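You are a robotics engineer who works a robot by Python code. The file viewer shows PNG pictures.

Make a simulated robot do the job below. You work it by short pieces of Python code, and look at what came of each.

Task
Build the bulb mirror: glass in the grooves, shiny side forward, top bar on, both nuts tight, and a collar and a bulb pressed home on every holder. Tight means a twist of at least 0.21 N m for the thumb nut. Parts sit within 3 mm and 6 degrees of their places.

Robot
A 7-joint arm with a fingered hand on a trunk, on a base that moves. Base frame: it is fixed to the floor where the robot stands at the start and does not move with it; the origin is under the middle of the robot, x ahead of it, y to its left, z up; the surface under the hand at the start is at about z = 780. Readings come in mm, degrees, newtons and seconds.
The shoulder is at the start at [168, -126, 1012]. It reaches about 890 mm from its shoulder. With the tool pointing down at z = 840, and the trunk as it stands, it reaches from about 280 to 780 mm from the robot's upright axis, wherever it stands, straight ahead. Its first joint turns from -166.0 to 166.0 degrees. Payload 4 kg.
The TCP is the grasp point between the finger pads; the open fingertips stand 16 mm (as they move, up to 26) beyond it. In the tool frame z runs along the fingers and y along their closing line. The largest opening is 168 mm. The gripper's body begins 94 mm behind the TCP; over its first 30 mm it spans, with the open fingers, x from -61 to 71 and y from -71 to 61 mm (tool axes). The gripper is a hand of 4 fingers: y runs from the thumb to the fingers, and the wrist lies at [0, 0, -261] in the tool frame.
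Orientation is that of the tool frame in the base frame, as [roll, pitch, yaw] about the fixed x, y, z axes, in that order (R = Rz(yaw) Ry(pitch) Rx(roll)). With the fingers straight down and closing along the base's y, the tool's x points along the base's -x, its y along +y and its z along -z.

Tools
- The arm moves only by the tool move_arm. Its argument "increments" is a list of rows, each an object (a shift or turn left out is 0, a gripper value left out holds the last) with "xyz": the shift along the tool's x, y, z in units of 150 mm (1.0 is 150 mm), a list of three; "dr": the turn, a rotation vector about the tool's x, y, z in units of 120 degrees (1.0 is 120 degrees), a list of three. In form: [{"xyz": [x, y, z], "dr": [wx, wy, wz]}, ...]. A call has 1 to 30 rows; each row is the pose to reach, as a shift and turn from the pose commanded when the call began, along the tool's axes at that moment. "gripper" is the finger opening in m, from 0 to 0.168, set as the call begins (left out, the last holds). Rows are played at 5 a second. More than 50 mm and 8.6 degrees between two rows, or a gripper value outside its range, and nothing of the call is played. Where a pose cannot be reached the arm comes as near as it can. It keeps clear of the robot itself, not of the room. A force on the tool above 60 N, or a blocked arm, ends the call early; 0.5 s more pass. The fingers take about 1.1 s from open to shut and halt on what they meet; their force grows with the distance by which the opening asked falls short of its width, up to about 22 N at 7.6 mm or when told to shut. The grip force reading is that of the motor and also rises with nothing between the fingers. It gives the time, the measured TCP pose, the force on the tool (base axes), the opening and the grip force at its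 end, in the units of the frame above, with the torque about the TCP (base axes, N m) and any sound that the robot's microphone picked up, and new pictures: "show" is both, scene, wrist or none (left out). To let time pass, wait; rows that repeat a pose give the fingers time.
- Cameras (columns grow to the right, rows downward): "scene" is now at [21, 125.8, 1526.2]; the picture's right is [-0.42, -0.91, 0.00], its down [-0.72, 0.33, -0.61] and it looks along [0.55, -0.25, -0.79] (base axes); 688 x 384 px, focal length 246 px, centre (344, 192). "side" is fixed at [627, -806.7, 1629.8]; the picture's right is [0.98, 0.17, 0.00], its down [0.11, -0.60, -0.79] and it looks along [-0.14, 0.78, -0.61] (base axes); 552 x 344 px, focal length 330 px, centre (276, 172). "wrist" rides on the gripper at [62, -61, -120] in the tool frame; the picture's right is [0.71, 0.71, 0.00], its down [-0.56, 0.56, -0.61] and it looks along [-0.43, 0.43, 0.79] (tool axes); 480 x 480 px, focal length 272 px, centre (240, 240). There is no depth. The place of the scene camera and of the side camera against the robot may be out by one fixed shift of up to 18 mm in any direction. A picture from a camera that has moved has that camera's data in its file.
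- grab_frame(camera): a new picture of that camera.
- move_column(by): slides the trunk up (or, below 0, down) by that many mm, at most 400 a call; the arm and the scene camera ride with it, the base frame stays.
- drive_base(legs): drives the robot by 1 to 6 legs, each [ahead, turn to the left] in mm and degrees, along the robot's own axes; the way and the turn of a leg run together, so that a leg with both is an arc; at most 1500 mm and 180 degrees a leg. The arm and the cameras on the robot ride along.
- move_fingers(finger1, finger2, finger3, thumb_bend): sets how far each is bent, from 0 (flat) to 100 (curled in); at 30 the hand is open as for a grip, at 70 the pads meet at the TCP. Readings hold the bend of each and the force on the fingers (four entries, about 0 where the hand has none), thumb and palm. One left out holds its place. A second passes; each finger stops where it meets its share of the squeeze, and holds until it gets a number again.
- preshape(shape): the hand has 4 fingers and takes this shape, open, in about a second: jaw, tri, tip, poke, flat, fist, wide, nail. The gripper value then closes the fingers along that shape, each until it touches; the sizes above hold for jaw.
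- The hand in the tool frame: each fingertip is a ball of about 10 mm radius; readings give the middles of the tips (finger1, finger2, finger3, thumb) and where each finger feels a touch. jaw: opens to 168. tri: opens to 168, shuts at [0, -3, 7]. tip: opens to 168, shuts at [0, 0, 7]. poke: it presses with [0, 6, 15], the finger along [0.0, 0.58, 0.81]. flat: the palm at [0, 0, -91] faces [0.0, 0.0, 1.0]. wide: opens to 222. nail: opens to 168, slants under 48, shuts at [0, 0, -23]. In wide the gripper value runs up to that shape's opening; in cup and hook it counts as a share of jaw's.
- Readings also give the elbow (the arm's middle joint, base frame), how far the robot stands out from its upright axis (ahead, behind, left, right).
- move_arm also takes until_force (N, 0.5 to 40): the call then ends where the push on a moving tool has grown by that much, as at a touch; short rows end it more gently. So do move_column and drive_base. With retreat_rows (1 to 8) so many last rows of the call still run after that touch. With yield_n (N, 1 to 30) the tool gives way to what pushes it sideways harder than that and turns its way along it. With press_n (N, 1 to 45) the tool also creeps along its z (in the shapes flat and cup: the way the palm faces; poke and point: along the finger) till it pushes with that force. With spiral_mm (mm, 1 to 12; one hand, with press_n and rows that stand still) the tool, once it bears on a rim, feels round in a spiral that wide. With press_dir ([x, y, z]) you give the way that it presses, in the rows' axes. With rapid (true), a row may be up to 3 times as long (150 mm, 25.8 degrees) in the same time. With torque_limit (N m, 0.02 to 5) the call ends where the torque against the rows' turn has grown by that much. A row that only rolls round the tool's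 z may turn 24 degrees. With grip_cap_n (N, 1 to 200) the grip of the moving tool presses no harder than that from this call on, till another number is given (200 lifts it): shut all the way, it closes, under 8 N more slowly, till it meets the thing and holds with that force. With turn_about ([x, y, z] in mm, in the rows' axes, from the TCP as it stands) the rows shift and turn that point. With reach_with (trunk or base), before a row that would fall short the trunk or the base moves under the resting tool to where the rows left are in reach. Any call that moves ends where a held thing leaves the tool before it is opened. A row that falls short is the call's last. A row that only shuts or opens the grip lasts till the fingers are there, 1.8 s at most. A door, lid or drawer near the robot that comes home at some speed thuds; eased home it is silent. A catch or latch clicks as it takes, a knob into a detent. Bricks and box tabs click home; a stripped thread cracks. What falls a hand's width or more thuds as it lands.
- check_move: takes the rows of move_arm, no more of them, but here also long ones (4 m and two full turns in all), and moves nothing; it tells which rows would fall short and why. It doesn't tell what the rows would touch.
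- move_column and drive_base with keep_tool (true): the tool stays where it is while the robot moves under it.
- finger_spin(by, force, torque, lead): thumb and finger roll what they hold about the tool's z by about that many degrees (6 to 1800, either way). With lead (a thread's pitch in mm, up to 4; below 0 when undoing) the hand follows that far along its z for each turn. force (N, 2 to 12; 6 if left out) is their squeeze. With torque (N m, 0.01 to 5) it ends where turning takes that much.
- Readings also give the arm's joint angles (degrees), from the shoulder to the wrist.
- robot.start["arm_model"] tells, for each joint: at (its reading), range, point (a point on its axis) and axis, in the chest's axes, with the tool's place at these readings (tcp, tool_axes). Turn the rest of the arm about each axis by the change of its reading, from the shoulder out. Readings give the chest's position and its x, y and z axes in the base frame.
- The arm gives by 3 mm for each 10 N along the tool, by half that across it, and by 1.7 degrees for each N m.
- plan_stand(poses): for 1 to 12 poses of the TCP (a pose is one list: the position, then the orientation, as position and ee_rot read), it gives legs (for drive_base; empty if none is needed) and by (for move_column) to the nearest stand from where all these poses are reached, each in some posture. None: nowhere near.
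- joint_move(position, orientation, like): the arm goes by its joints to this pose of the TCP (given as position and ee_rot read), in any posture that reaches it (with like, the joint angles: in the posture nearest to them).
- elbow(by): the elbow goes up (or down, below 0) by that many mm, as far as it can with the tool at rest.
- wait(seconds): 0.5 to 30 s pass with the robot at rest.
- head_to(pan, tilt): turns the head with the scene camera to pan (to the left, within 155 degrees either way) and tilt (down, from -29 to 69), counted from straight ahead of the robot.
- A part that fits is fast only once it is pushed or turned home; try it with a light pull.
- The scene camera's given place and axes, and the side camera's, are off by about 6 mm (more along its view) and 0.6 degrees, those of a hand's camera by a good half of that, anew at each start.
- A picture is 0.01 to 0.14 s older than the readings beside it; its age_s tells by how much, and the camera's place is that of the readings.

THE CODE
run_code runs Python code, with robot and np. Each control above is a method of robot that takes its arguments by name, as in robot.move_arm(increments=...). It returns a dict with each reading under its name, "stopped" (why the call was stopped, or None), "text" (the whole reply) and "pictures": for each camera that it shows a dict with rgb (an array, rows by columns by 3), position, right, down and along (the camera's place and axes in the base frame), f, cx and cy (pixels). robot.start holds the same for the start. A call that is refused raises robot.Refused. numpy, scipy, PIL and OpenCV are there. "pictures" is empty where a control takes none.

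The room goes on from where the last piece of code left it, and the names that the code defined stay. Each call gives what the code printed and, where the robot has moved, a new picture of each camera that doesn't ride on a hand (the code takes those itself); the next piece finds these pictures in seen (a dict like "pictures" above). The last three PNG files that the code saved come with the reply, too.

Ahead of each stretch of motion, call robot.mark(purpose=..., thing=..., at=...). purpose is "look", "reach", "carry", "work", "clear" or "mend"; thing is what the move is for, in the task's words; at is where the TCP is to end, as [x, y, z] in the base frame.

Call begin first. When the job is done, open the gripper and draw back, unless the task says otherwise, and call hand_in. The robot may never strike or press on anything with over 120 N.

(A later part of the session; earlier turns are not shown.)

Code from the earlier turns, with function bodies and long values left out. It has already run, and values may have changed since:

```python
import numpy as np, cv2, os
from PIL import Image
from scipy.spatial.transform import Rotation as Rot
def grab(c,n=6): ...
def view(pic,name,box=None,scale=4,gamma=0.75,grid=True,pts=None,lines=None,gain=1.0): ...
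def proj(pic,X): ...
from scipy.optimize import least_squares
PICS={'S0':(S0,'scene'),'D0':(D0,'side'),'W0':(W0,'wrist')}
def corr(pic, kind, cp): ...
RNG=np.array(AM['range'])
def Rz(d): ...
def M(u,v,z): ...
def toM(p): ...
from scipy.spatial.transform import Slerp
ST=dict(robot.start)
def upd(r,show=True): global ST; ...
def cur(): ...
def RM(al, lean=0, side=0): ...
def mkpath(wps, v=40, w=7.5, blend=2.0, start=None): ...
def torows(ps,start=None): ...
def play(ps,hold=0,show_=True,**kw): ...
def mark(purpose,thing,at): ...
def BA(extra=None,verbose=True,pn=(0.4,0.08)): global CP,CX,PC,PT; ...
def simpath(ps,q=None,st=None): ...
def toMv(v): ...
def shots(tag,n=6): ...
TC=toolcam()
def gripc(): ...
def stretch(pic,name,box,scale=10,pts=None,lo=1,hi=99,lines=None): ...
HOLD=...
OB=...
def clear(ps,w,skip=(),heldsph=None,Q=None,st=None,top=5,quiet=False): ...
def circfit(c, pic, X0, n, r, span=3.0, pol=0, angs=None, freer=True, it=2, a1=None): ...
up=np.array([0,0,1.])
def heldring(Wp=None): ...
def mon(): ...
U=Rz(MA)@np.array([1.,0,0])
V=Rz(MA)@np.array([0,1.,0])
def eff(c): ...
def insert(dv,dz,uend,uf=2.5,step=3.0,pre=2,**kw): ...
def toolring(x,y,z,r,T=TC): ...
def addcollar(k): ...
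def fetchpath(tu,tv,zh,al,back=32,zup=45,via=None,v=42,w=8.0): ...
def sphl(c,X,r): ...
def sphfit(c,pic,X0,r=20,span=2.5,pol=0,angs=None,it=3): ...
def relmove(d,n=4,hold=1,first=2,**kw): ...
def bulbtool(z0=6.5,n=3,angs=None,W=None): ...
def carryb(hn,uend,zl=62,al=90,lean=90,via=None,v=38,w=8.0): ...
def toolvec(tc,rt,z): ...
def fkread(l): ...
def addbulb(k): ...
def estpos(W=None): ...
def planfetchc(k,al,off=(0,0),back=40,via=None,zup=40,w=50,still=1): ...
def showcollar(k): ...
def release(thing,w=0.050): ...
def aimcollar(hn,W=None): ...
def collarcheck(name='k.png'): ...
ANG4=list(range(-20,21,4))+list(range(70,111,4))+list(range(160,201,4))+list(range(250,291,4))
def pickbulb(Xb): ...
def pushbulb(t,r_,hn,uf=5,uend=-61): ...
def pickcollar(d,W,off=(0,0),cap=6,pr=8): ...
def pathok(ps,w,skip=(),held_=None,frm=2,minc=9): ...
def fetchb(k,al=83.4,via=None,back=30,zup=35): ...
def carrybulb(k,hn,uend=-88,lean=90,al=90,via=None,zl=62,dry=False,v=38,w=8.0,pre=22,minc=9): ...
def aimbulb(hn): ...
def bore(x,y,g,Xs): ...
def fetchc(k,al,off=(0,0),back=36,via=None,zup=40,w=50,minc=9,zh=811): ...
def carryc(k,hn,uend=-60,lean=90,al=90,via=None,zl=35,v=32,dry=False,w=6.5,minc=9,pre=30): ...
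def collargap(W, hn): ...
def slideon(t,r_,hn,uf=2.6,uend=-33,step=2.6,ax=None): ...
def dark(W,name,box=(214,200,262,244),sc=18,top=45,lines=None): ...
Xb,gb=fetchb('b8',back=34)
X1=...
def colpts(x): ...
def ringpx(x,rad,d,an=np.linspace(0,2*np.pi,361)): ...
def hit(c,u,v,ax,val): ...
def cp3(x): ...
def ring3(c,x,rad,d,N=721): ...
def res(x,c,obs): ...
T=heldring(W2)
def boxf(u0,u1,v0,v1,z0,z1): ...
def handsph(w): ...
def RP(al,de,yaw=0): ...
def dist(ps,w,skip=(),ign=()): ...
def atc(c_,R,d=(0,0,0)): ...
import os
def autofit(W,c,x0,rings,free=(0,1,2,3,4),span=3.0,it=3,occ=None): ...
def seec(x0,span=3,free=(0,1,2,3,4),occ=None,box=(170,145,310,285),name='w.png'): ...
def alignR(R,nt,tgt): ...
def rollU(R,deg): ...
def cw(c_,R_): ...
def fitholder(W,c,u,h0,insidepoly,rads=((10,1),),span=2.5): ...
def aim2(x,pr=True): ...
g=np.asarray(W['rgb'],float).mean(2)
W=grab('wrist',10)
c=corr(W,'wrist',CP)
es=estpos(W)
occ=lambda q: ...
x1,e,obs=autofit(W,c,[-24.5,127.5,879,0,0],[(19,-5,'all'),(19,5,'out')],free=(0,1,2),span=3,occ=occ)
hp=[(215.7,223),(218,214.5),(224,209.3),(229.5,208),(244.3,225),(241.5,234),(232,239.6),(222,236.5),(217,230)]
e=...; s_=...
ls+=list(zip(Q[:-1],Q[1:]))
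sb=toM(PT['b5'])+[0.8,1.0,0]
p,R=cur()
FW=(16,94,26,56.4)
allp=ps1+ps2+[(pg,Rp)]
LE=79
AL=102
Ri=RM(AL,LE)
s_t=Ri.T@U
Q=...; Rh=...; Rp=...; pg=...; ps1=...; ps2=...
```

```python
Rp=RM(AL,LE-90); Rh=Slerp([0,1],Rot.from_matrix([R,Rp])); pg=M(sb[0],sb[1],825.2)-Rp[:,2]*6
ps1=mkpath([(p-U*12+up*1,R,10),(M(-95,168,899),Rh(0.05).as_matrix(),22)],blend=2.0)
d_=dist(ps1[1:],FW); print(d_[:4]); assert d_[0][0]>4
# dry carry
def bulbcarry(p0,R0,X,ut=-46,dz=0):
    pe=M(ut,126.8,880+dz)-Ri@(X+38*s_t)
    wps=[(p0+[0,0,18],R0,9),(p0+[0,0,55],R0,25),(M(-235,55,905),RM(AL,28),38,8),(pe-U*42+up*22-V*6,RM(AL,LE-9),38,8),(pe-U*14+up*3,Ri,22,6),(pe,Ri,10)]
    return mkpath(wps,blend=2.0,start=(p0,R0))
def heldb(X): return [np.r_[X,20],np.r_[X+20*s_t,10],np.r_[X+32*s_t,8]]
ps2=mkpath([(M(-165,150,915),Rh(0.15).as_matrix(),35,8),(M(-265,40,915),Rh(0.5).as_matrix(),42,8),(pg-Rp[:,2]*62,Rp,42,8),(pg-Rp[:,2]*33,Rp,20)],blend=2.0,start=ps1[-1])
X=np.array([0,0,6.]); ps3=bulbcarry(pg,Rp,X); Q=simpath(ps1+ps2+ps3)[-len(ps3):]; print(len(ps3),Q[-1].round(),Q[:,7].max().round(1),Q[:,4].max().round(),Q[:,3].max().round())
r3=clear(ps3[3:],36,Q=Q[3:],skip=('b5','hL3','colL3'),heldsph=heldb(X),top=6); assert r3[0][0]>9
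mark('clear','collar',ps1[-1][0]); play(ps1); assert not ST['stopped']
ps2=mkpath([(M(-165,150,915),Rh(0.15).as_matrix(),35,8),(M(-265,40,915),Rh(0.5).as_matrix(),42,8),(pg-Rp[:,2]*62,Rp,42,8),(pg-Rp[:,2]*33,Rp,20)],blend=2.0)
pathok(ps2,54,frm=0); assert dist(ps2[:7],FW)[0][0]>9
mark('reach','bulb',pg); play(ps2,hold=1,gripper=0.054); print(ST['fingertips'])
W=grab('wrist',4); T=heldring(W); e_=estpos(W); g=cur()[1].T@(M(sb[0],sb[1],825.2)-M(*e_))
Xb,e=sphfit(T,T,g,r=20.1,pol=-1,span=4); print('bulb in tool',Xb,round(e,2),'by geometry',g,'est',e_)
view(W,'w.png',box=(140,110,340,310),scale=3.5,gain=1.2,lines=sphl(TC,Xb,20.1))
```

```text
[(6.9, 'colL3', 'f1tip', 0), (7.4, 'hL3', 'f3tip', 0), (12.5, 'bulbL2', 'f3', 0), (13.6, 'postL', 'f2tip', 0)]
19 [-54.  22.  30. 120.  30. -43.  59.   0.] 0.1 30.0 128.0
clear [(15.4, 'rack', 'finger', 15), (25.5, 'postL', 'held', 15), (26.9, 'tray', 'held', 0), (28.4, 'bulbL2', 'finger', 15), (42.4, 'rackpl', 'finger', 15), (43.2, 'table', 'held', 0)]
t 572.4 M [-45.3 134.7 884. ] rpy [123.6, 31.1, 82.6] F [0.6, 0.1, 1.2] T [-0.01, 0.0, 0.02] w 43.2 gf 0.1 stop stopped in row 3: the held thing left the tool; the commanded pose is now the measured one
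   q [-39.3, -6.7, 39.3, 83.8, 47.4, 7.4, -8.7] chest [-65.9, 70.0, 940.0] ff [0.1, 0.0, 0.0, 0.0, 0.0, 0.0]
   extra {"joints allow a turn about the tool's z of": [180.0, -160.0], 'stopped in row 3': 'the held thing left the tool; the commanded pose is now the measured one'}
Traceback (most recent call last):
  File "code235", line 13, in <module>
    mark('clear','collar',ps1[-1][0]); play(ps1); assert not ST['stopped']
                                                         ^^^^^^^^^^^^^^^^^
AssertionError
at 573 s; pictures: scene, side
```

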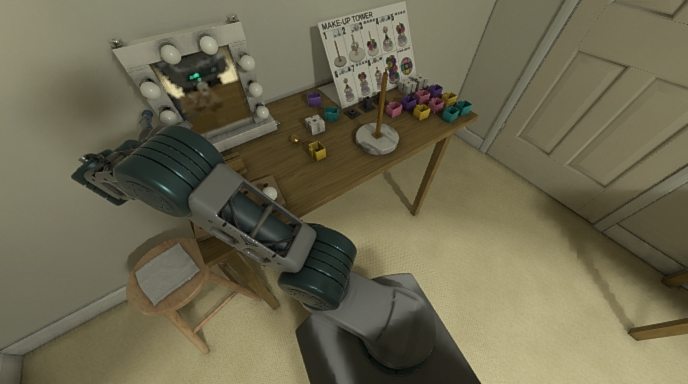

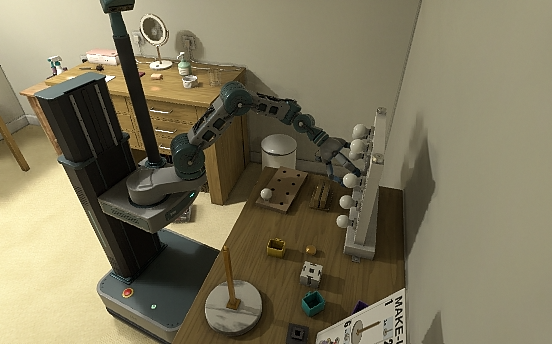

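```python
W=grab('wrist',6); view(W,'a.png',box=(195,175,285,265),scale=6,gain=1.4)
c=corr(W,'wrist',CP); x1,e,obs=autofit(W,c,[-25.5,128,880,0,0],[(19,-5,'all'),(19,5,'out')],free=(0,1,2),span=3,occ=occ); print(np.round(x1,2).tolist(),e); assert x1[0]>-28
p,R=cur(); Rh=Slerp([0,1],Rot.from_matrix([R,Rp]))
ps1=mkpath([(p-U*10+up*1,R,10),(M(-95,168,899),Rh(0.05).as_matrix(),22)],blend=2.0)
d_=dist(ps1[1:],FW); print(d_[:4]); assert d_[0][0]>4
mark('clear','collar',ps1[-1][0]); play(ps1); assert not ST['stopped']
ps2=mkpath([(M(-165,150,915),Rh(0.15).as_matrix(),35,8),(M(-265,40,915),Rh(0.5).as_matrix(),42,8),(pg-Rp[:,2]*62,Rp,42,8),(pg-Rp[:,2]*33,Rp,20)],blend=2.0)
pathok(ps2,54,frm=0); assert dist(ps2[:7],FW)[0][0]>9
mark('reach','bulb',pg); play(ps2,hold=1,gripper=0.054); print(ST['fingertips'])
W=grab('wrist',4); T=heldring(W); e_=estpos(W); g=cur()[1].T@(M(sb[0],sb[1],825.2)-M(*e_))
Xb,e=sphfit(T,T,g,r=20.1,pol=-1,span=4); print('bulb in tool',Xb,round(e,2),'by geometry',g,'est',e_)
view(W,'w.png',box=(140,110,340,310),scale=3.5,gain=1.2,lines=sphl(TC,Xb,20.1))
```

```text
[-27.65, 127.94, 879.51, 0.0, 0.0] 0.18826317731955575
[(8.4, 'colL3', 'f1tip', 0), (8.9, 'hL3', 'f3tip', 0), (13.2, 'bulbL2', 'f3', 0), (13.3, 'postL', 'f2tip', 0)]
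t 574.4 M [-95.3 168.4 899.5] rpy [126.7, 29.1, 82.0] F [0.5, -0.5, -0.8] T [0.0, -0.01, -0.01] w 43.2 gf 0.1 stop None
   q [-44.0, -8.2, 34.2, 86.8, 52.3, 14.7, -6.2] chest [-65.7, 70.0, 940.0] ff [0.0, 0.1, 0.0, 0.0, 0.0, 0.0]
   extra {"joints allow a turn about the tool's z of": [180.0, -160.0]}
clear [(18.3, 'b5', 'tip', 14), (27.8, 'bulbL2', 'tip', 0), (38.1, 'rack', 'tip', 0), (43.2, 'tray', 'tip', 14), (51.9, 'colL2', 'tip', 0), (52.9, 'postL', 'tip', 0)]
15 J4max 106.0 J5 54.0 J6 16.0 82.0 err 0.1
every row is in reach
t 578.0 M [-335.3   -4.3  865.2] rpy [-170.5, 6.2, 50.9] F [0.3, 0.9, -0.2] T [-0.01, 0.03, 0.0] w 54.0 gf 0.0 stop None
   q [-31.7, 20.1, 7.6, 104.4, -2.0, 79.3, 36.7] chest [-65.7, 69.9, 940.0] ff [0.1, 0.0, 0.0, 0.0, 0.0, 0.1]
   extra {"joints allow a turn about the tool's z of": [220.0, -300.0]}
[[35.9, -0.2, 6.7], [-0.2, 36.9, 5.6], [-36.0, 0.4, 7.6], [0.2, -36.8, 7.3]]
bulb in tool [-2.   1.9 40.1] 0.05 by geometry [-2.1  1.6 40.6] est [-335.8   -3.9  865.1]
at 578 s; pictures: scene, side, a.png, w.png
```

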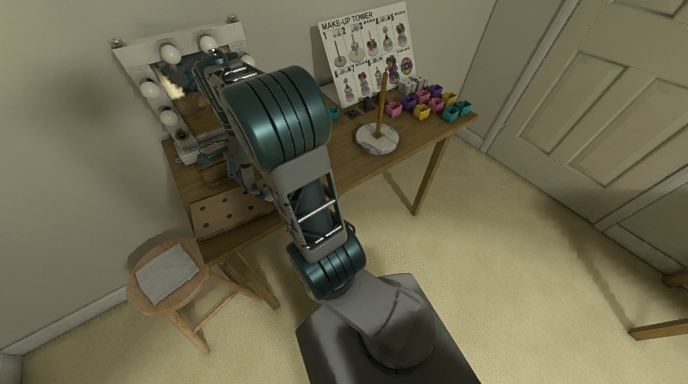

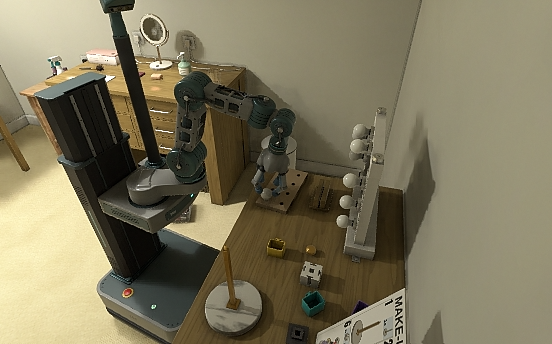

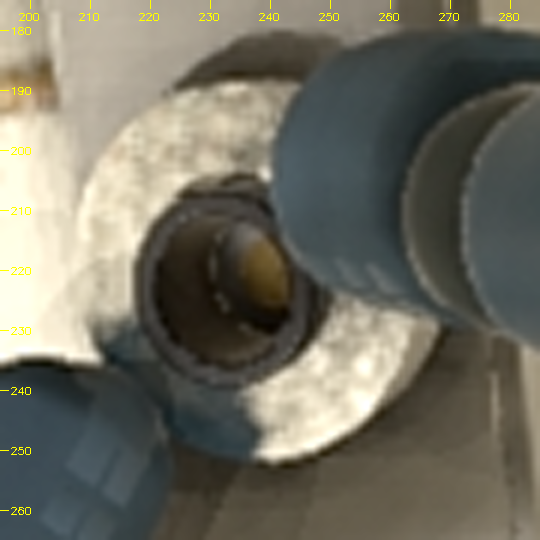

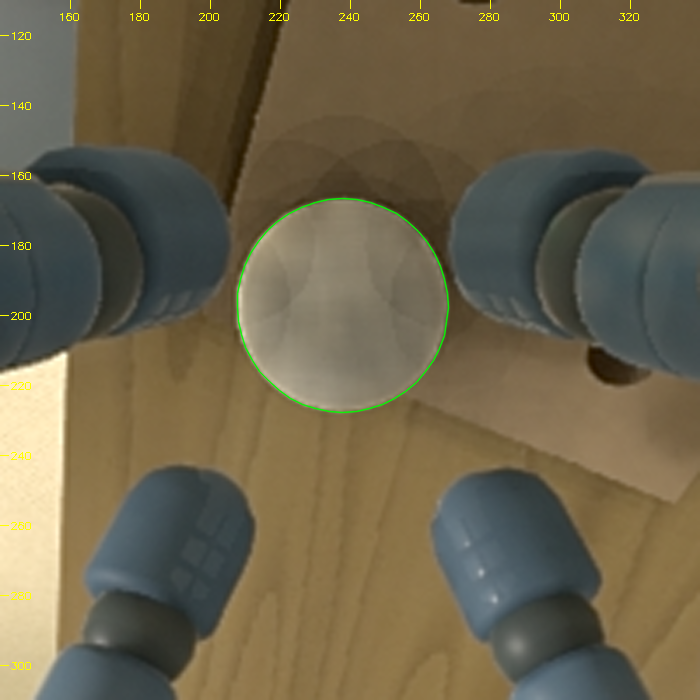

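```python
X0,X1=pickbulb(Xb); print(ST['finger forces'],ST.get('touch'))
W=grab('wrist',4); view(W,'w.png',box=(160,140,320,300),scale=4,gain=1.2,lines=sphl(TC,X1,20.1))
```

```text
t 579.1 M [-344.7   -8.6  829.1] rpy [-170.4, 6.2, 51.0] F [-0.2, -0.4, -0.5] T [-0.01, -0.05, 0.01] w 54.0 gf 0.1 stop None
   q [-31.6, 20.4, 8.5, 110.9, -1.0, 72.1, 35.4] chest [-65.7, 69.9, 940.0] ff [0.0, 0.0, 0.0, 0.1, 0.1, 0.0]
   extra {"joints allow a turn about the tool's z of": [150.0, -300.0]}
before [1.3 0.5 3.5] 0.06
Traceback (most recent call last):
  File "code237", line 1, in <module>
    X0,X1=pickbulb(Xb); print(ST['finger forces'],ST.get('touch'))
          ~~~~~~~~^^^^
  File "code153", line 6, in pickbulb
    if np.hypot(X0[0],X0[1])>3.5 or abs(X0[2]-6)>2.2: raise RuntimeError('off')
                                                      ^^^^^^^^^^^^^^^^^^^^^^^^^
RuntimeError: off
at 579 s; pictures: scene, side
```

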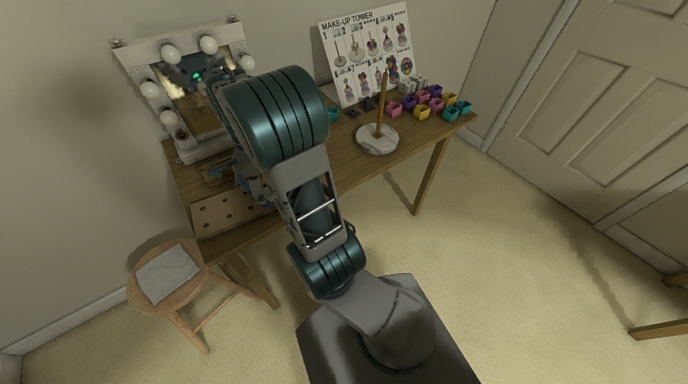

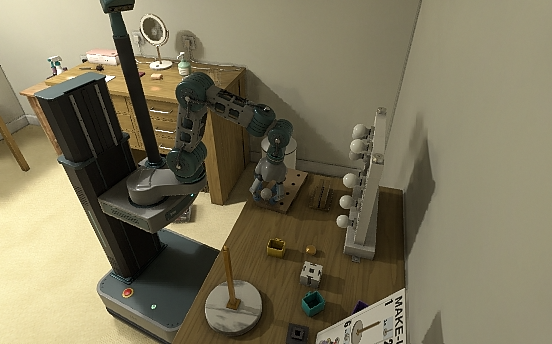

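```python
W,X0,e=bulbtool(z0=4,n=6); print(X0,e,estpos(W))
p,R=cur(); d=R@(X0-np.array([-0.1,0.3,6.0]))
print(toMv(d))
play([(p+d,R)]*3,gripper=0.0,grip_cap_n=8)
if gripc() is None or min(ST['finger forces'][i] for i in (0,1,2,4))<3: upd(robot.wait(seconds=0.5))
W,X1,e=bulbtool(angs=ANG4); print('after',X1,round(e,2),ST['finger forces'],ST.get('touch'))
view(W,'w.png',box=(160,140,320,300),scale=4,gain=1.2,lines=sphl(TC,X1,20.1))
```

```text
[1.3 0.6 3.5] 0.057361904674280886 [-344.4   -7.8  829. ]
[1.5 1.  2.2]
t 580.1 M [-341.4   -7.8  832.5] rpy [-170.5, 6.1, 51.1] F [-0.2, 0.0, 0.8] T [-0.04, 0.03, 0.02] w 35.9 gf 6.7 stop None
   q [-31.6, 20.3, 8.6, 110.0, -1.1, 72.7, 35.7] chest [-65.8, 69.9, 940.0] ff [0.7, 1.6, 0.8, 0.0, 1.5, 0.0]
   extra {'mean force': [-0.12, 0.42, 0.01], 'touch': [[20.4, 0.1, 6.5], [0.1, 19.5, 8.0], [-20.3, 0.2, 6.9], [0.1, -20.5, 7.4]], "joints allow a turn about the tool's z of": [150.0, -300.0]}
t 580.6 M [-341.5   -7.8  832.3] rpy [-170.4, 6.1, 51.1] F [-0.3, -0.2, -0.6] T [-0.01, 0.03, 0.0] w 36.4 gf 8.1 stop None
   q [-31.6, 20.3, 8.6, 110.0, -1.1, 72.7, 35.7] chest [-65.8, 69.9, 940.0] ff [7.6, 6.1, 7.8, 0.0, 7.4, 0.0]
   extra {'mean force': [0.01, -0.02, -0.32], 'touch': [[20.5, 0.0, 7.9], [0.4, 21.6, 5.7], [-20.5, -0.4, 6.8], [0.2, -19.2, 7.5]]}
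after [-0.4  1.1  5.8] 0.05 [7.6, 6.1, 7.8, 0.0, 7.4, 0.0] [[20.5, 0.0, 7.9], [0.4, 21.6, 5.7], [-20.5, -0.4, 6.8], [0.2, -19.2, 7.5]]
at 581 s; pictures: scene, side, w.png
```

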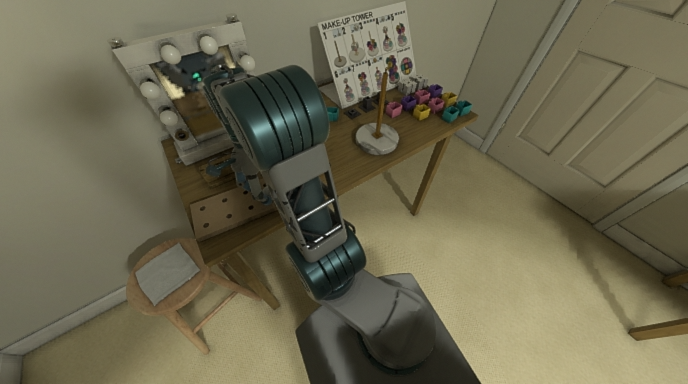

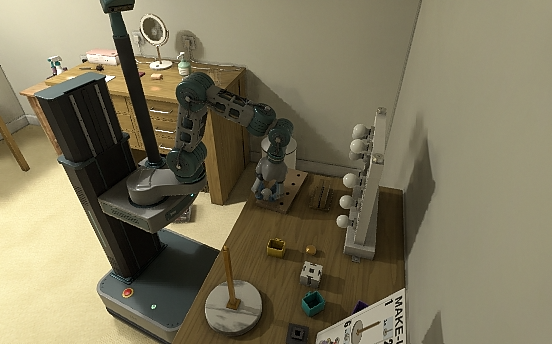

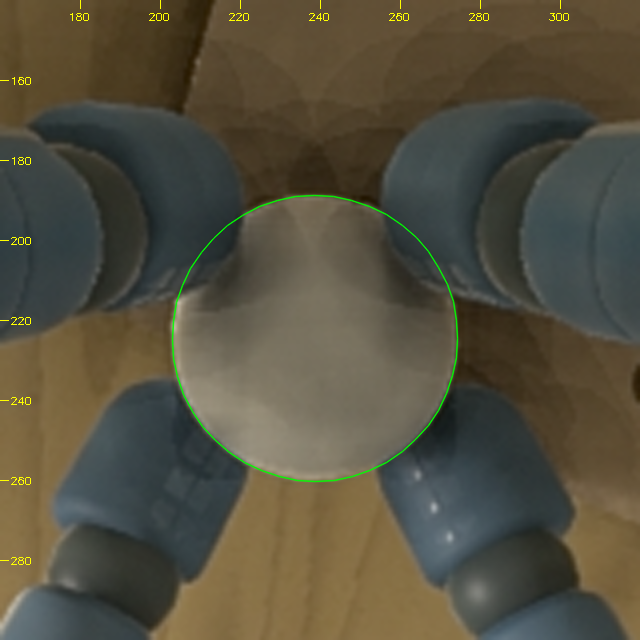

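```python
OB.pop('b5',None)
p,R=cur(); ps=bulbcarry(p,R,X1,ut=-44)
pathok(ps,36,skip=('hL3','colL3'),held_=heldb(X1),frm=3,minc=9)
mark('carry','bulb',M(-67,126.8,881)); play(ps,hold=1)
W=grab('wrist',12); c=corr(W,'wrist',CP); es=estpos(W); pe_,Re_=eff(c); print('est',es,'pic',toM(pe_),ST.get('touch'))
T=heldring(W); Xt=X1+38*s_t; print('stem tip expected',proj(TC,Xt),toM(pe_+Re_@Xt))
off=toM(pe_)-es; h0=np.array([-34,126.8,880.2])+off; ls=[]
for rad in (10,7.5):
    Q=ring3(c,[*h0,0,0],rad,0,61); ls+=list(zip(Q[:-1],Q[1:]))
Q=ring3(c,[*toM(pe_+Re_@Xt),0,0],6.5,0,41); ls+=list(zip(Q[:-1],Q[1:]))
stretch(W,'a.png',(220,158,272,202),13,lo=0,hi=100,lines=ls); stretch(W,'b.png',(220,158,272,202),13,lo=0,hi=70)
Image.fromarray(np.concatenate([np.array(Image.open('a.png')),np.array(Image.open('b.png'))],1)).save('c.png'); os.remove('a.png'); os.remove('b.png')
view(W,'w.png',box=(190,140,300,270),scale=6,gain=1.4)
```

```text
clear [(14.7, 'rack', 'finger', 15), (23.5, 'postL', 'held', 15), (27.7, 'bulbL2', 'finger', 15), (28.4, 'tray', 'held', 0), (42.2, 'rackpl', 'finger', 15), (42.9, 'glass', 'held', 15)]
19 J4max 128.0 J5 31.0 J6 -43.0 80.0 err 0.1
every row is in reach
t 584.8 M [-88.1 127.1 880.8] rpy [102.7, -32.5, 76.8] F [-0.4, -0.3, -0.5] T [-0.01, 0.02, 0.01] w 36.0 gf 8.2 stop None
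   q [-54.3, 22.3, 30.3, 118.9, 30.5, -43.5, 59.4] chest [-65.7, 69.9, 939.9] ff [7.3, 6.4, 7.4, 0.1, 7.1, 0.0]
   extra {'touch': [[19.6, -0.8, 7.2], [0.8, 21.0, 7.0], [-21.0, -0.4, 6.5], [-0.3, -19.6, 7.2]], "joints allow a turn about the tool's z of": [130.0, -250.0]}
est [-87.4 128.3 880.4] pic [-86.4 129.  879.8] [[19.6, -0.8, 7.2], [0.8, 21.0, 7.0], [-21.0, -0.4, 6.5], [-0.3, -19.6, 7.2]]
stem tip expected [249.  195.2] [-42.5 128.  879.6]
at 585 s; pictures: scene, side, c.png, w.png
```

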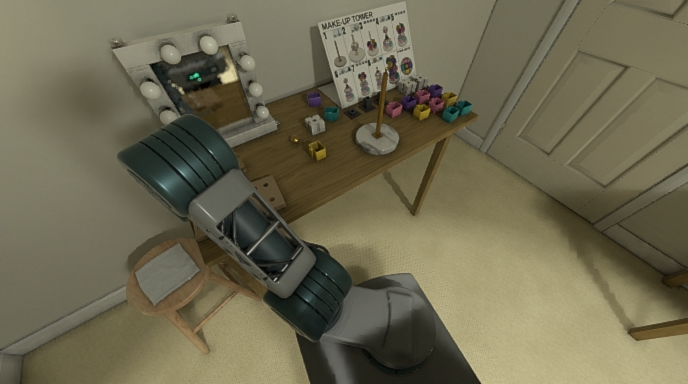

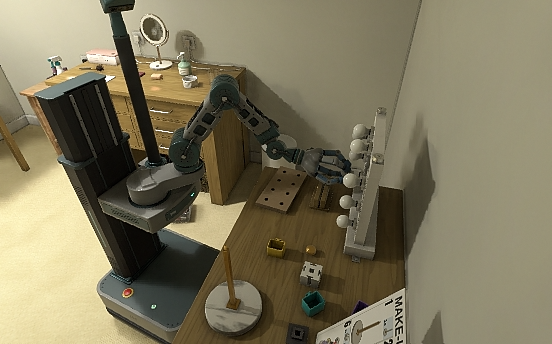

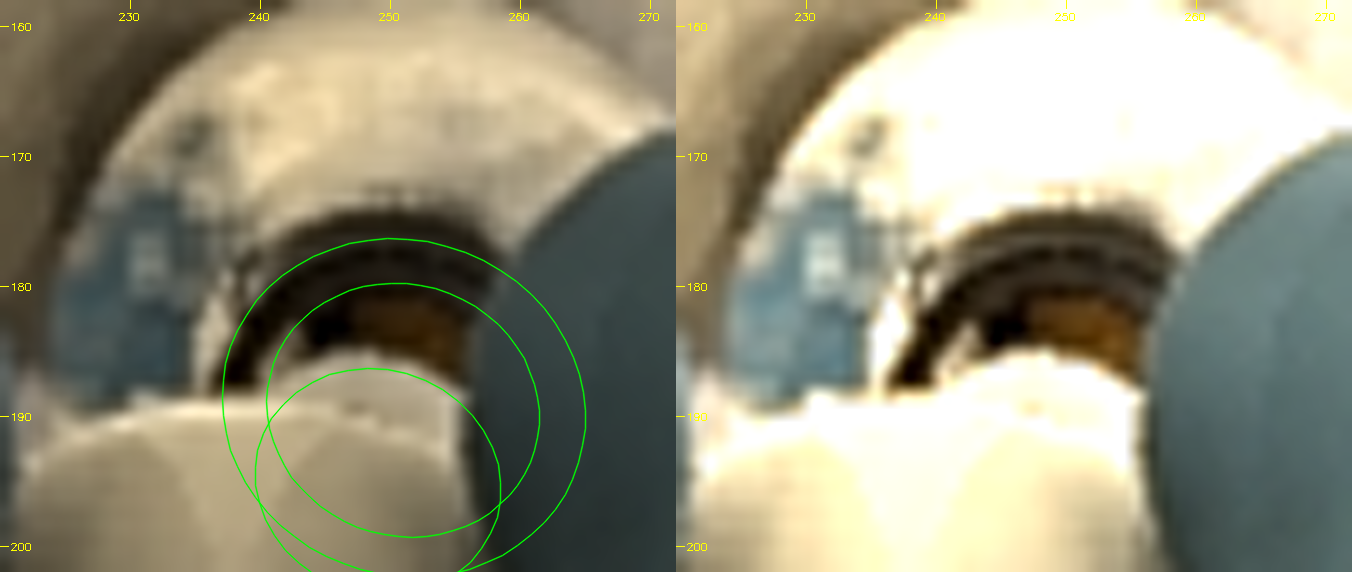

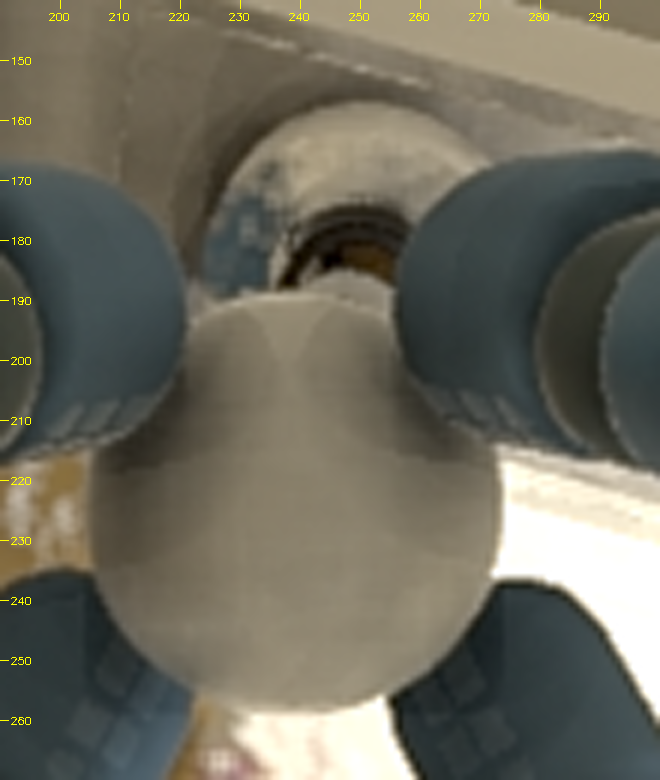

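```python
st0=toM(pe_+Re_@Xt)
sp=[(240.8,188),(243,185.8),(247.5,184.8),(252,185.8),(256,188)]
s1=least_squares(lambda y:res([st0[0],y[0],y[1],0,0],c,[(6.5,0,sp)]),st0[1:]); print('stem',np.round(s1.x,2).tolist(),np.round(s1.fun,1),'expected',st0)
ob=[(7.6,0,[(240,187),(242.7,183),(246,181),(250.5,180.5),(255,181.5)]),(10,0,[(236.7,187),(239,182),(243,178.6),(250,177.2),(256,178.6)])]
s2=least_squares(lambda y:res([h0[0],y[0],y[1],0,0],c,ob),h0[1:]); print('holder',np.round(s2.x,2).tolist(),np.round(s2.fun,1),'geometry',h0)
print('move',np.round(s2.x-s1.x,2).tolist())
Xs_,r_,e=circfit(T,T,Xt,-s_t,6.5,pol=0,span=2.5,angs=range(-50,51,4),freer=False,it=3); print('auto stem',toM(pe_+Re_@Xs_),e)
```

```text
stem [129.04, 879.03] [ 0.  -0.2  0.1  0.3 -0.3] expected [-42.5 128.  879.6]
holder [126.85, 879.29] [-0.1  0.  -0.   0.1 -0.2  0.   0.  -0.1  0.1  0. ] geometry [-32.9 127.5 879.6]
move [-2.19, 0.25]
auto stem [-42.5 128.7 878.8] 0.10500517189268199
at 585 s; pictures: none, as the robot has not moved
```

```python
mark('work','bulb',M(-67,126.8,881))
insert(-1.8,0.4,-60,uf=5,step=4.0)
W=grab('wrist',6); print('est',estpos(W),'heard',ST.get('heard'),ST.get('touch')); view(W,'w.png',box=(190,140,300,270),scale=6,gain=1.4)
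```

```text
t 587.0 M [-69.2 126.  881.6] rpy [102.6, -32.5, 77.0] F [-1.0, 2.1, -0.1] T [-0.01, -0.01, 0.01] w 36.3 gf 7.8 stop stopped in row 9: the force on the tool changed by as much as was asked; the commanded pose now lies on the row's line, as far along as the tool got
   q [-52.0, 20.8, 32.2, 115.0, 28.6, -42.0, 57.2] chest [-65.8, 70.1, 939.9] ff [8.1, 8.0, 7.7, 0.1, 7.6, 0.0]
   extra {'touch': [[20.3, -0.4, 6.9], [0.4, 21.3, 6.0], [-19.7, 0.3, 7.0], [-0.3, -19.1, 6.9]], "joints allow a turn about the tool's z of": [130.0, -240.0], 'heard': 'snap', 'stopped in row 9': "the force on the tool changed by as much as was asked; the commanded pose now lies on the row's line, as far along as the tool got"}
est [-68.5 126.8 880.6] heard snap [[20.3, -0.4, 6.9], [0.4, 21.3, 6.0], [-19.7, 0.3, 7.0], [-0.3, -19.1, 6.9]]
at 587 s; pictures: scene, side, w.png
```

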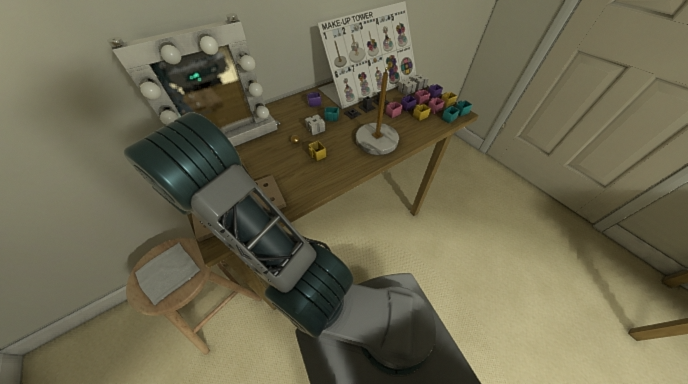

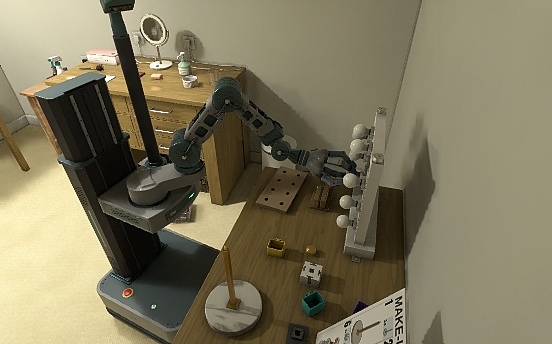

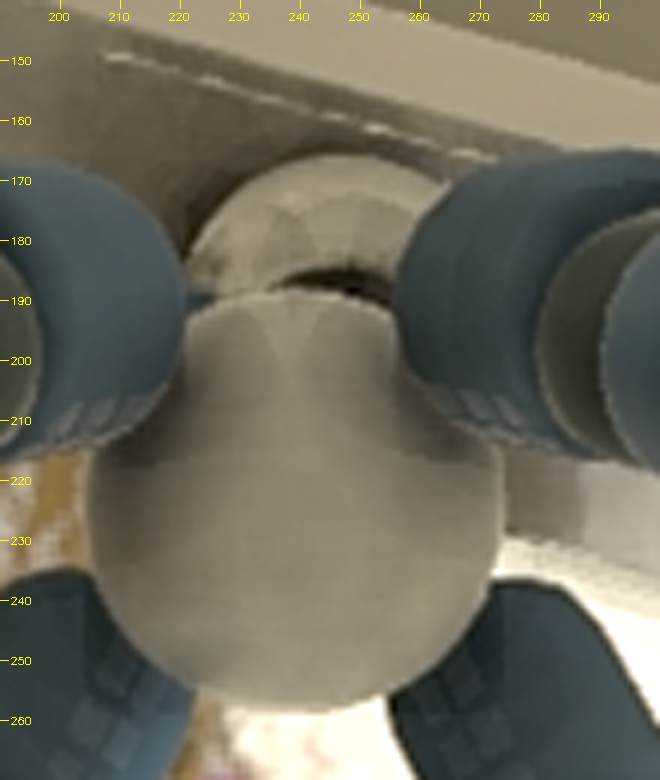

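```python
addbulb('L3')
p,R=cur(); Rf=RM(92,80); pf=M(-215,150,975)
ps=mkpath([(p-R[:,2]*30+up*3,R,14),(M(-140,140,912),R,30),(pf,Rf,35)],blend=2.0)
pathok(ps,52,skip=('bulbL3',),frm=0,minc=9); r=clear(ps,52,top=12,quiet=True); print([x_ for x_ in r if x_[1]=='bulbL3'])
release('bulb',0.052)
mark('clear','bulb',pf); play(ps,hold=1)
W,S,D=shots('end',10)
view(W,'w.png',scale=2,gain=1.3); view(D,'d.png',box=(230,90,420,344),scale=4); view(S,'s.png',scale=2)
```

```text
clear [(14.4, 'rack', 'finger', 0), (17.2, 'bulbL2', 'finger', 0), (25.1, 'colL3', 'tip', 0), (27.5, 'hL3', 'tip', 0), (32.1, 'fbase', 'tip', 0), (32.1, 'postL', 'tip', 0)]
9 J4max 139.0 J5 36.0 J6 -43.0 -32.0 err 0.1
every row is in reach
[(5.1, 'bulbL3', 'tip', 0)]
released 52.8 [0.0, 0.0, 0.1, 0.0, 0.0, 0.0] None
t 590.7 M [-215.5  150.2  974.6] rpy [103.6, -42.2, 74.4] F [0.2, -0.2, -0.3] T [0.02, -0.01, 0.0] w 52.9 gf 0.1 stop None
   q [-69.2, 28.4, 0.1, 138.8, 36.3, -31.4, 70.0] chest [-65.7, 70.0, 939.9] ff [0.1, 0.1, 0.1, 0.1, 0.0, 0.0]
   extra {"joints allow a turn about the tool's z of": [110.0, -260.0]}
at 591 s; pictures: scene, side, w.png, d.png, s.png
```

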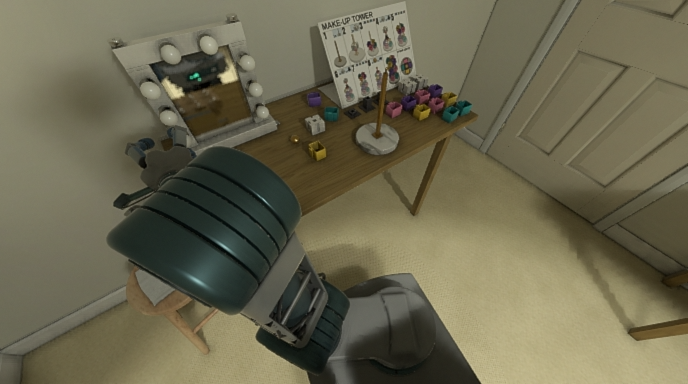

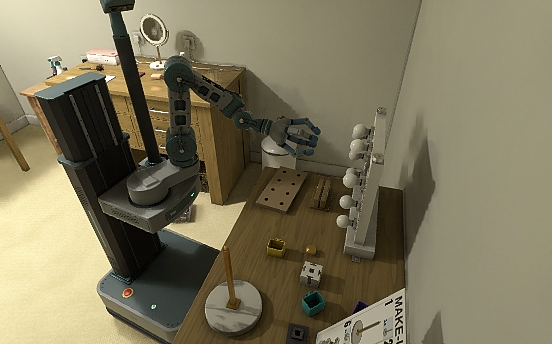

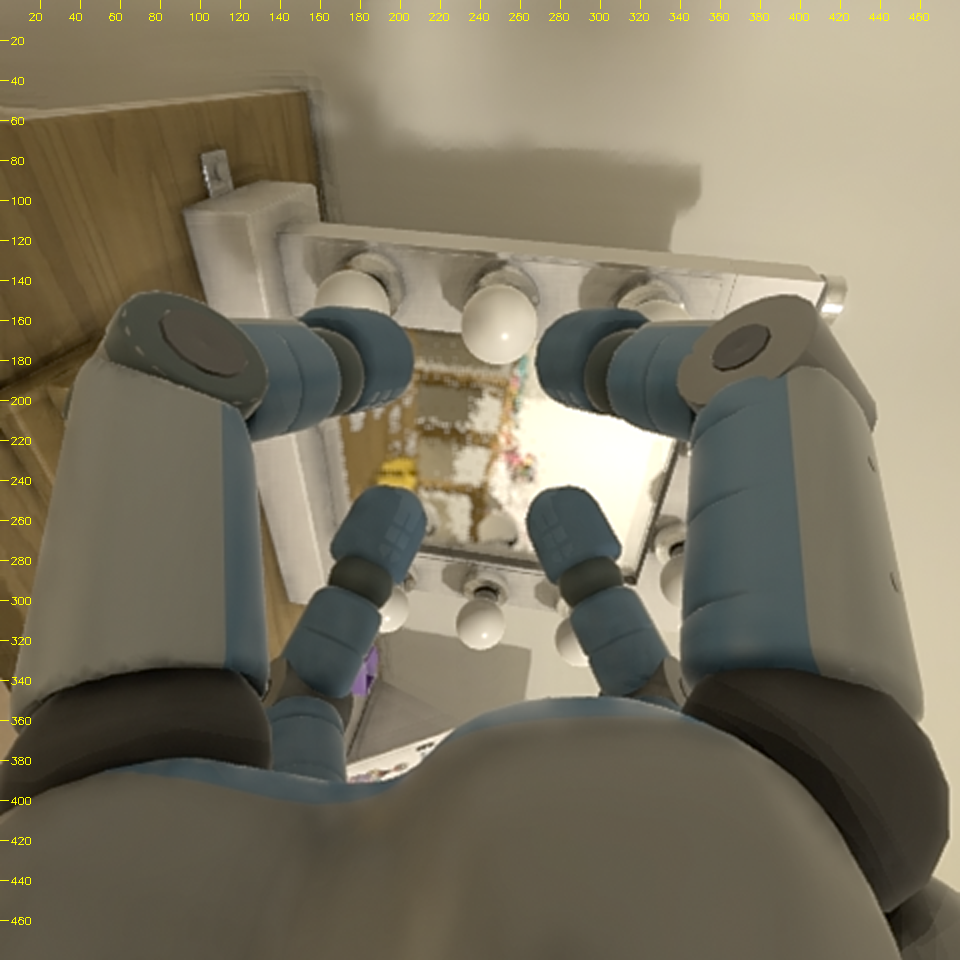

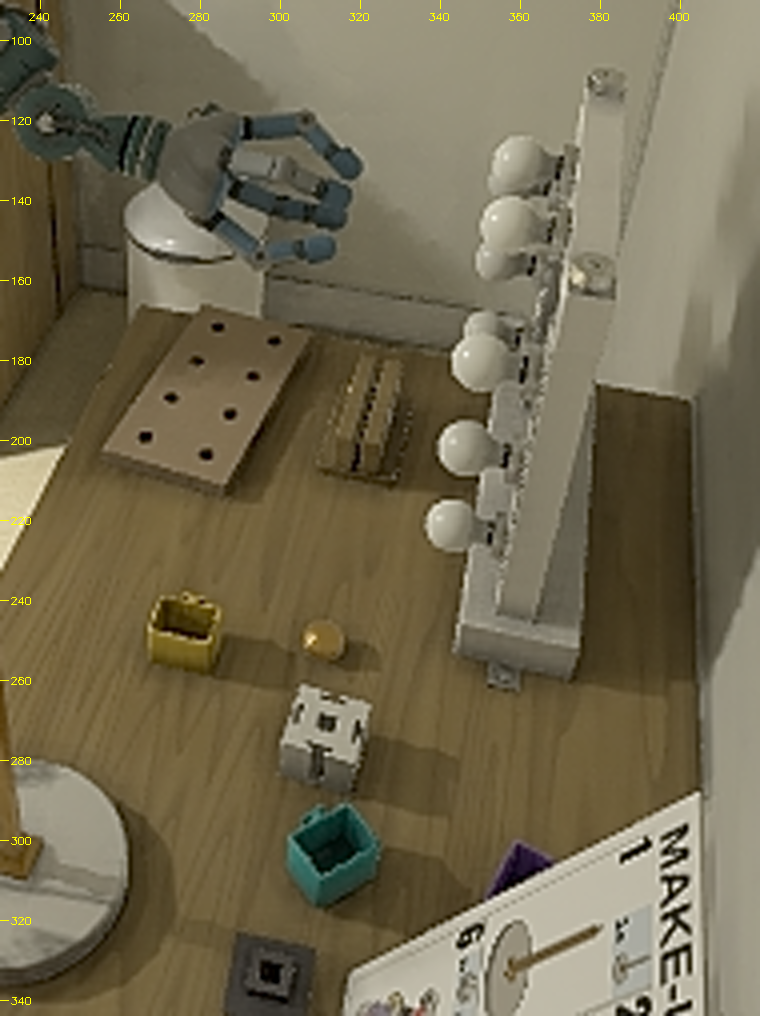

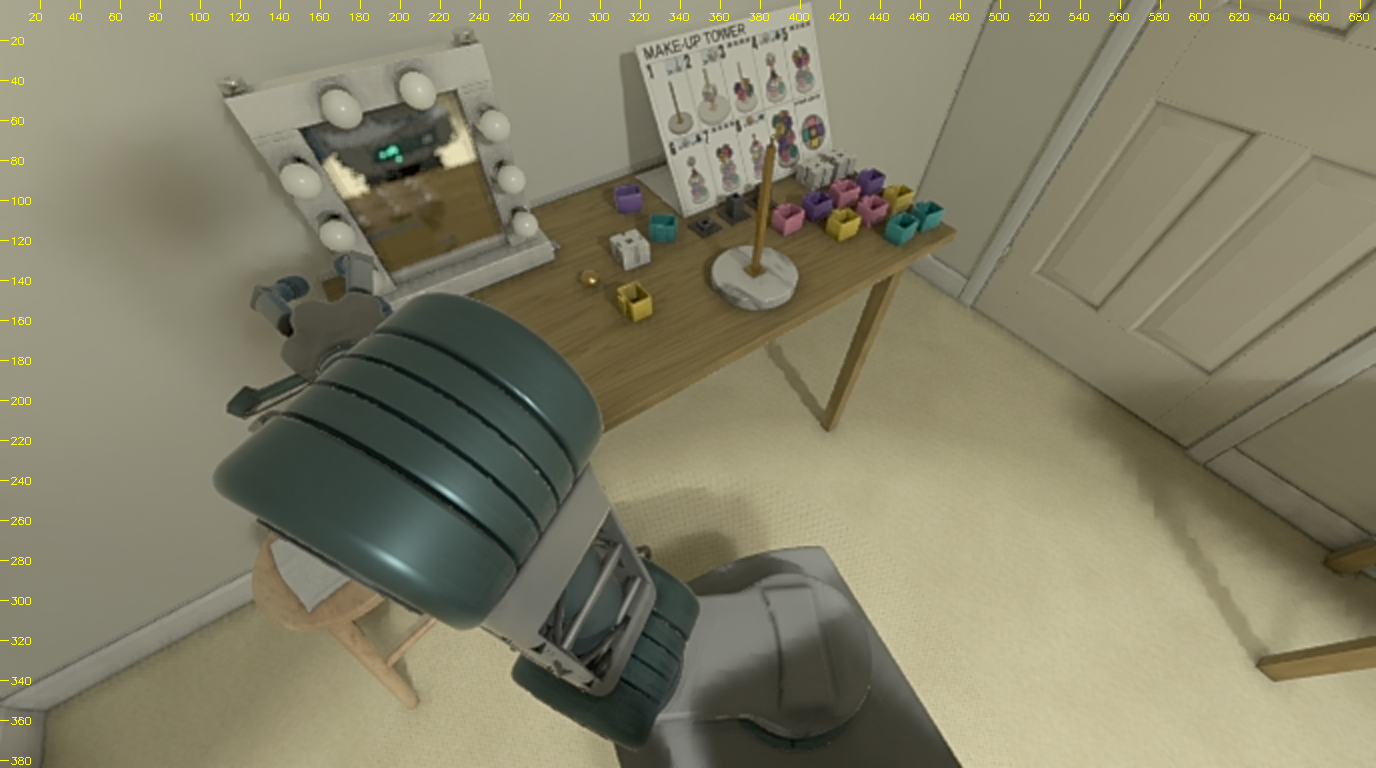

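```python
W=grab('wrist',20); c=corr(W,'wrist',CP); off=toM(eff(c)[0])-estpos(W); print(off)
for hn in ('L1','L2','L3'):
    v_,z_=HOLD[hn]; ctr=proj(c,M(-62,v_,z_))
    occ=lambda q,ctr=ctr:(np.linalg.norm(q-ctr)<21.5) or q[1]>152
    try:
        x1,e,obs=autofit(W,c,[-25,127.3,z_-1,0,0],[(19,-5,'all'),(19,5,'out')],free=(1,2),span=2.5,occ=occ); print(hn,np.round(x1[:3],2).tolist(),round(e,2),[len(o[2]) for o in obs])
    except Exception as ex: print(hn,ex)
ls=[]
for hn in ('L1','L2','L3'):
    for d_ in (-5,5):
        Q=ring3(c,[-25,127.3,HOLD[hn][1]-1,0,0],19,d_,61); ls+=list(zip(Q[:-1],Q[1:]))
view(W,'a.png',box=(150,112,360,172),scale=7,gain=1.2,gamma=0.9,lines=ls); view(W,'b.png',box=(150,112,360,172),scale=7,gain=1.2,gamma=0.9)
Image.fromarray(np.concatenate([np.array(Image.open('a.png')),np.array(Image.open('b.png'))],0)).save('c.png'); os.remove('a.png'); os.remove('b.png')
D=grab('side',20); view(D,'d.png',box=(332,102,392,236),scale=9,gamma=0.9)
print(list(PICS)[:12], list(robot.start['pictures']))
D0=robot.start['pictures'].get('side')
if D0 is not None:
    view(D0,'a.png',box=(195,150,420,344),scale=3.4); view(D,'b.png',box=(195,150,420,344),scale=3.4)
    Image.fromarray(np.concatenate([np.array(Image.open('a.png')),np.array(Image.open('b.png'))],1)).save('e.png'); os.remove('a.png'); os.remove('b.png')
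```

```text
[0.8 0.6 0.6]
L1 [-25.0, 126.43, 1040.0] 0.45 [25, 24]
L2 [-25.0, 126.63, 959.67] 0.46 [30, 23]
L3 [-25.0, 126.29, 879.59] 0.29 [32, 28]
['S0', 'D0', 'W0', 'S1', 'D1', 'W1', 'W2', 'W3', 'W5', 'D5', 'S5', 'W6'] ['scene', 'wrist', 'side']
at 591 s; pictures: c.png, d.png, e.png
```

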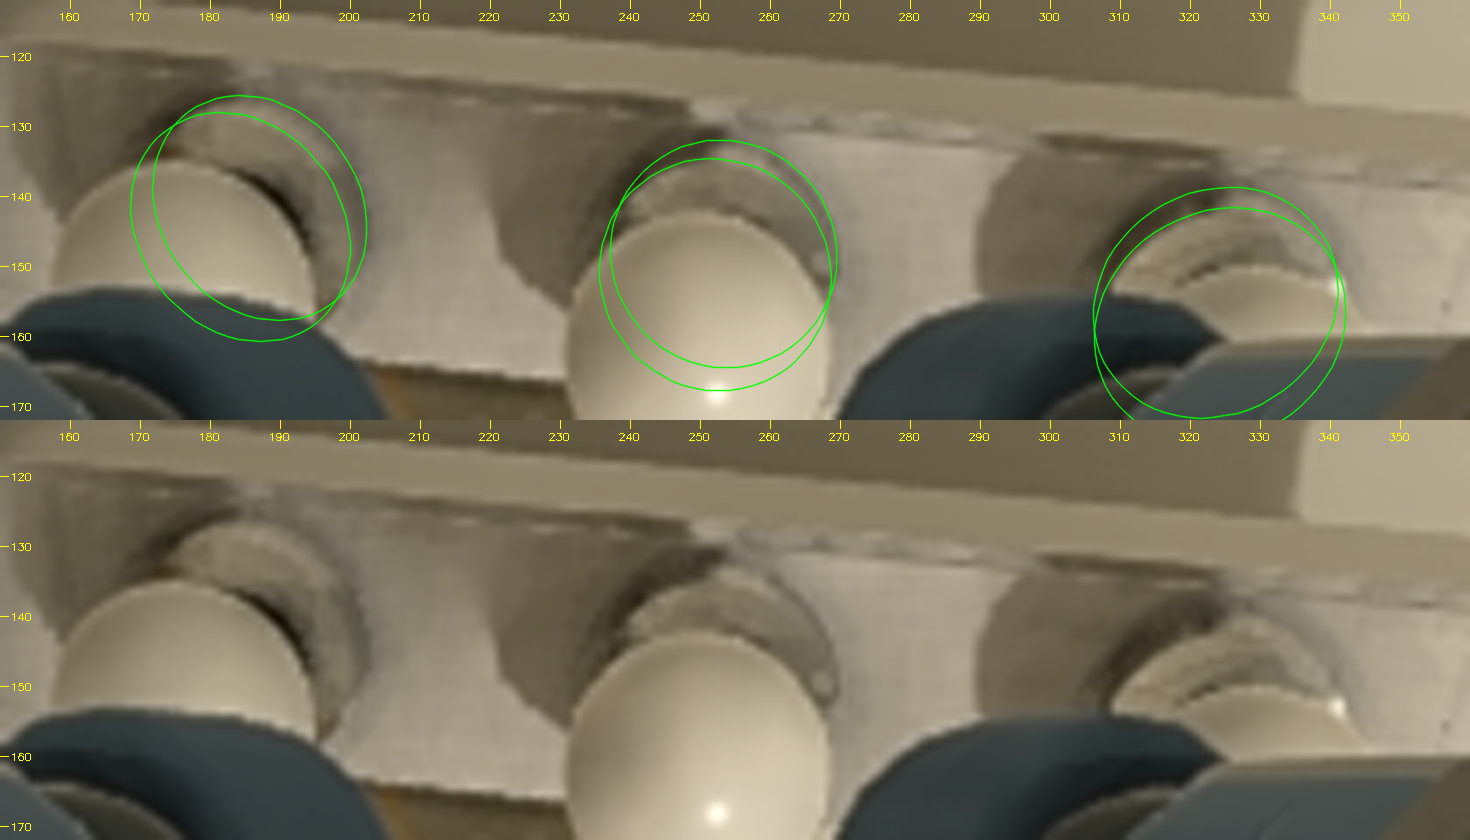

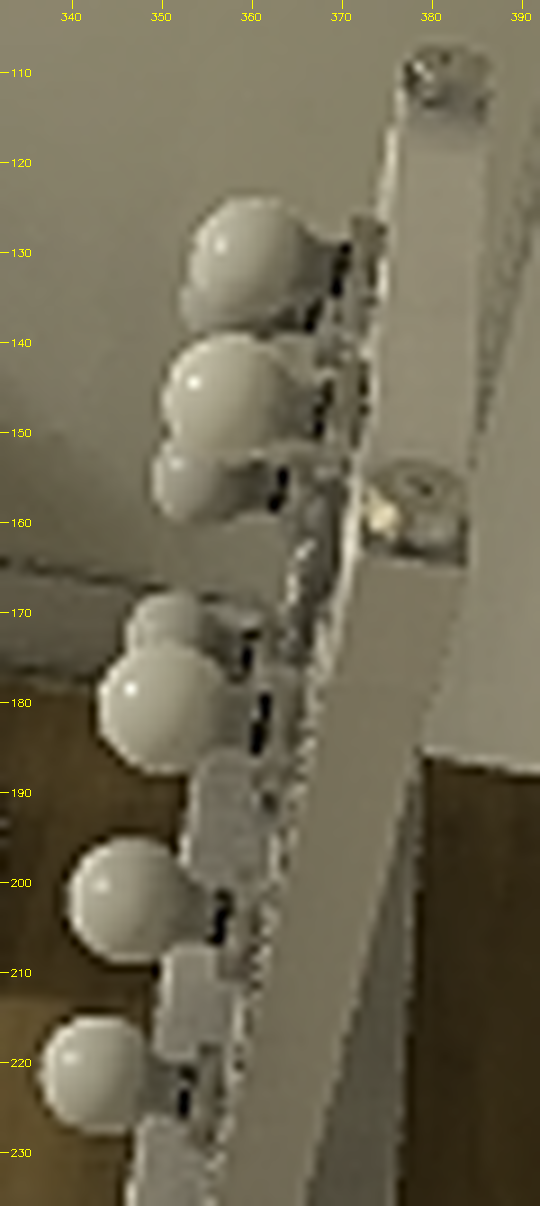

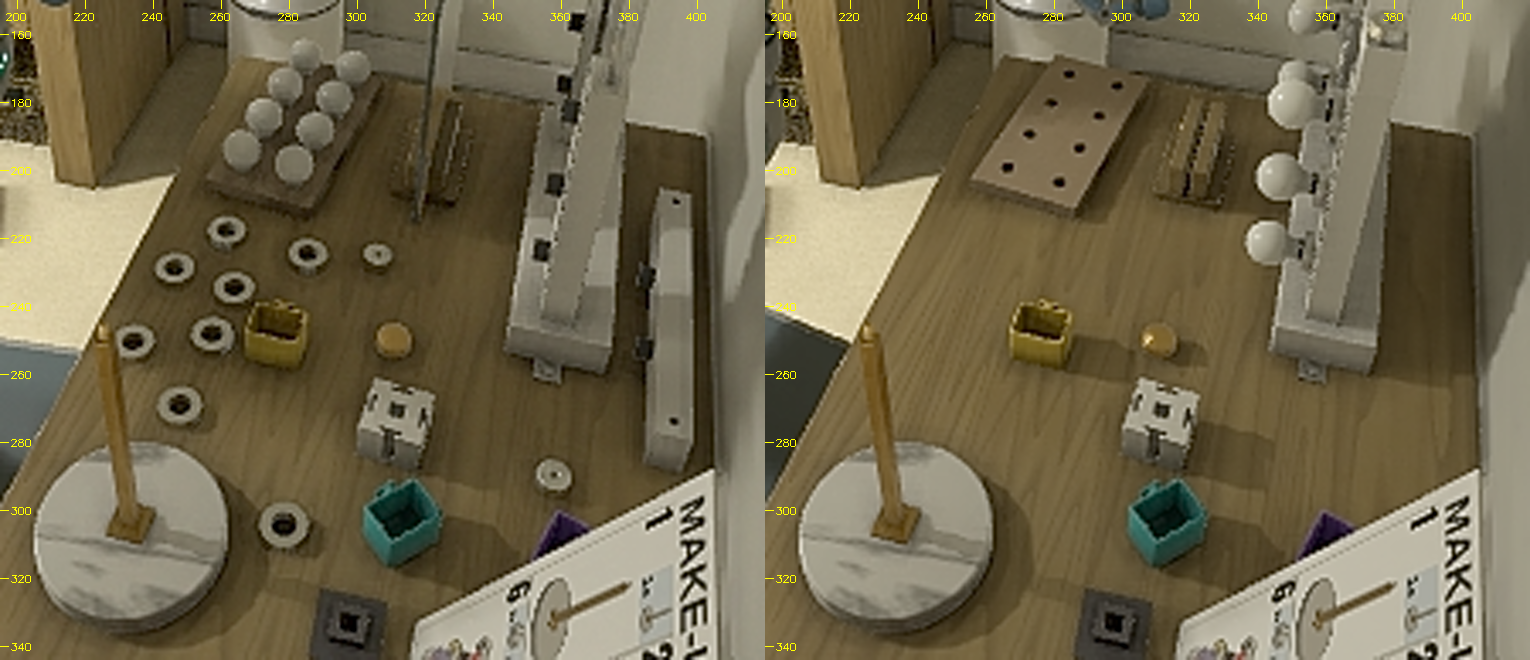

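Request:
hand_in()

```text
Handed in.
```

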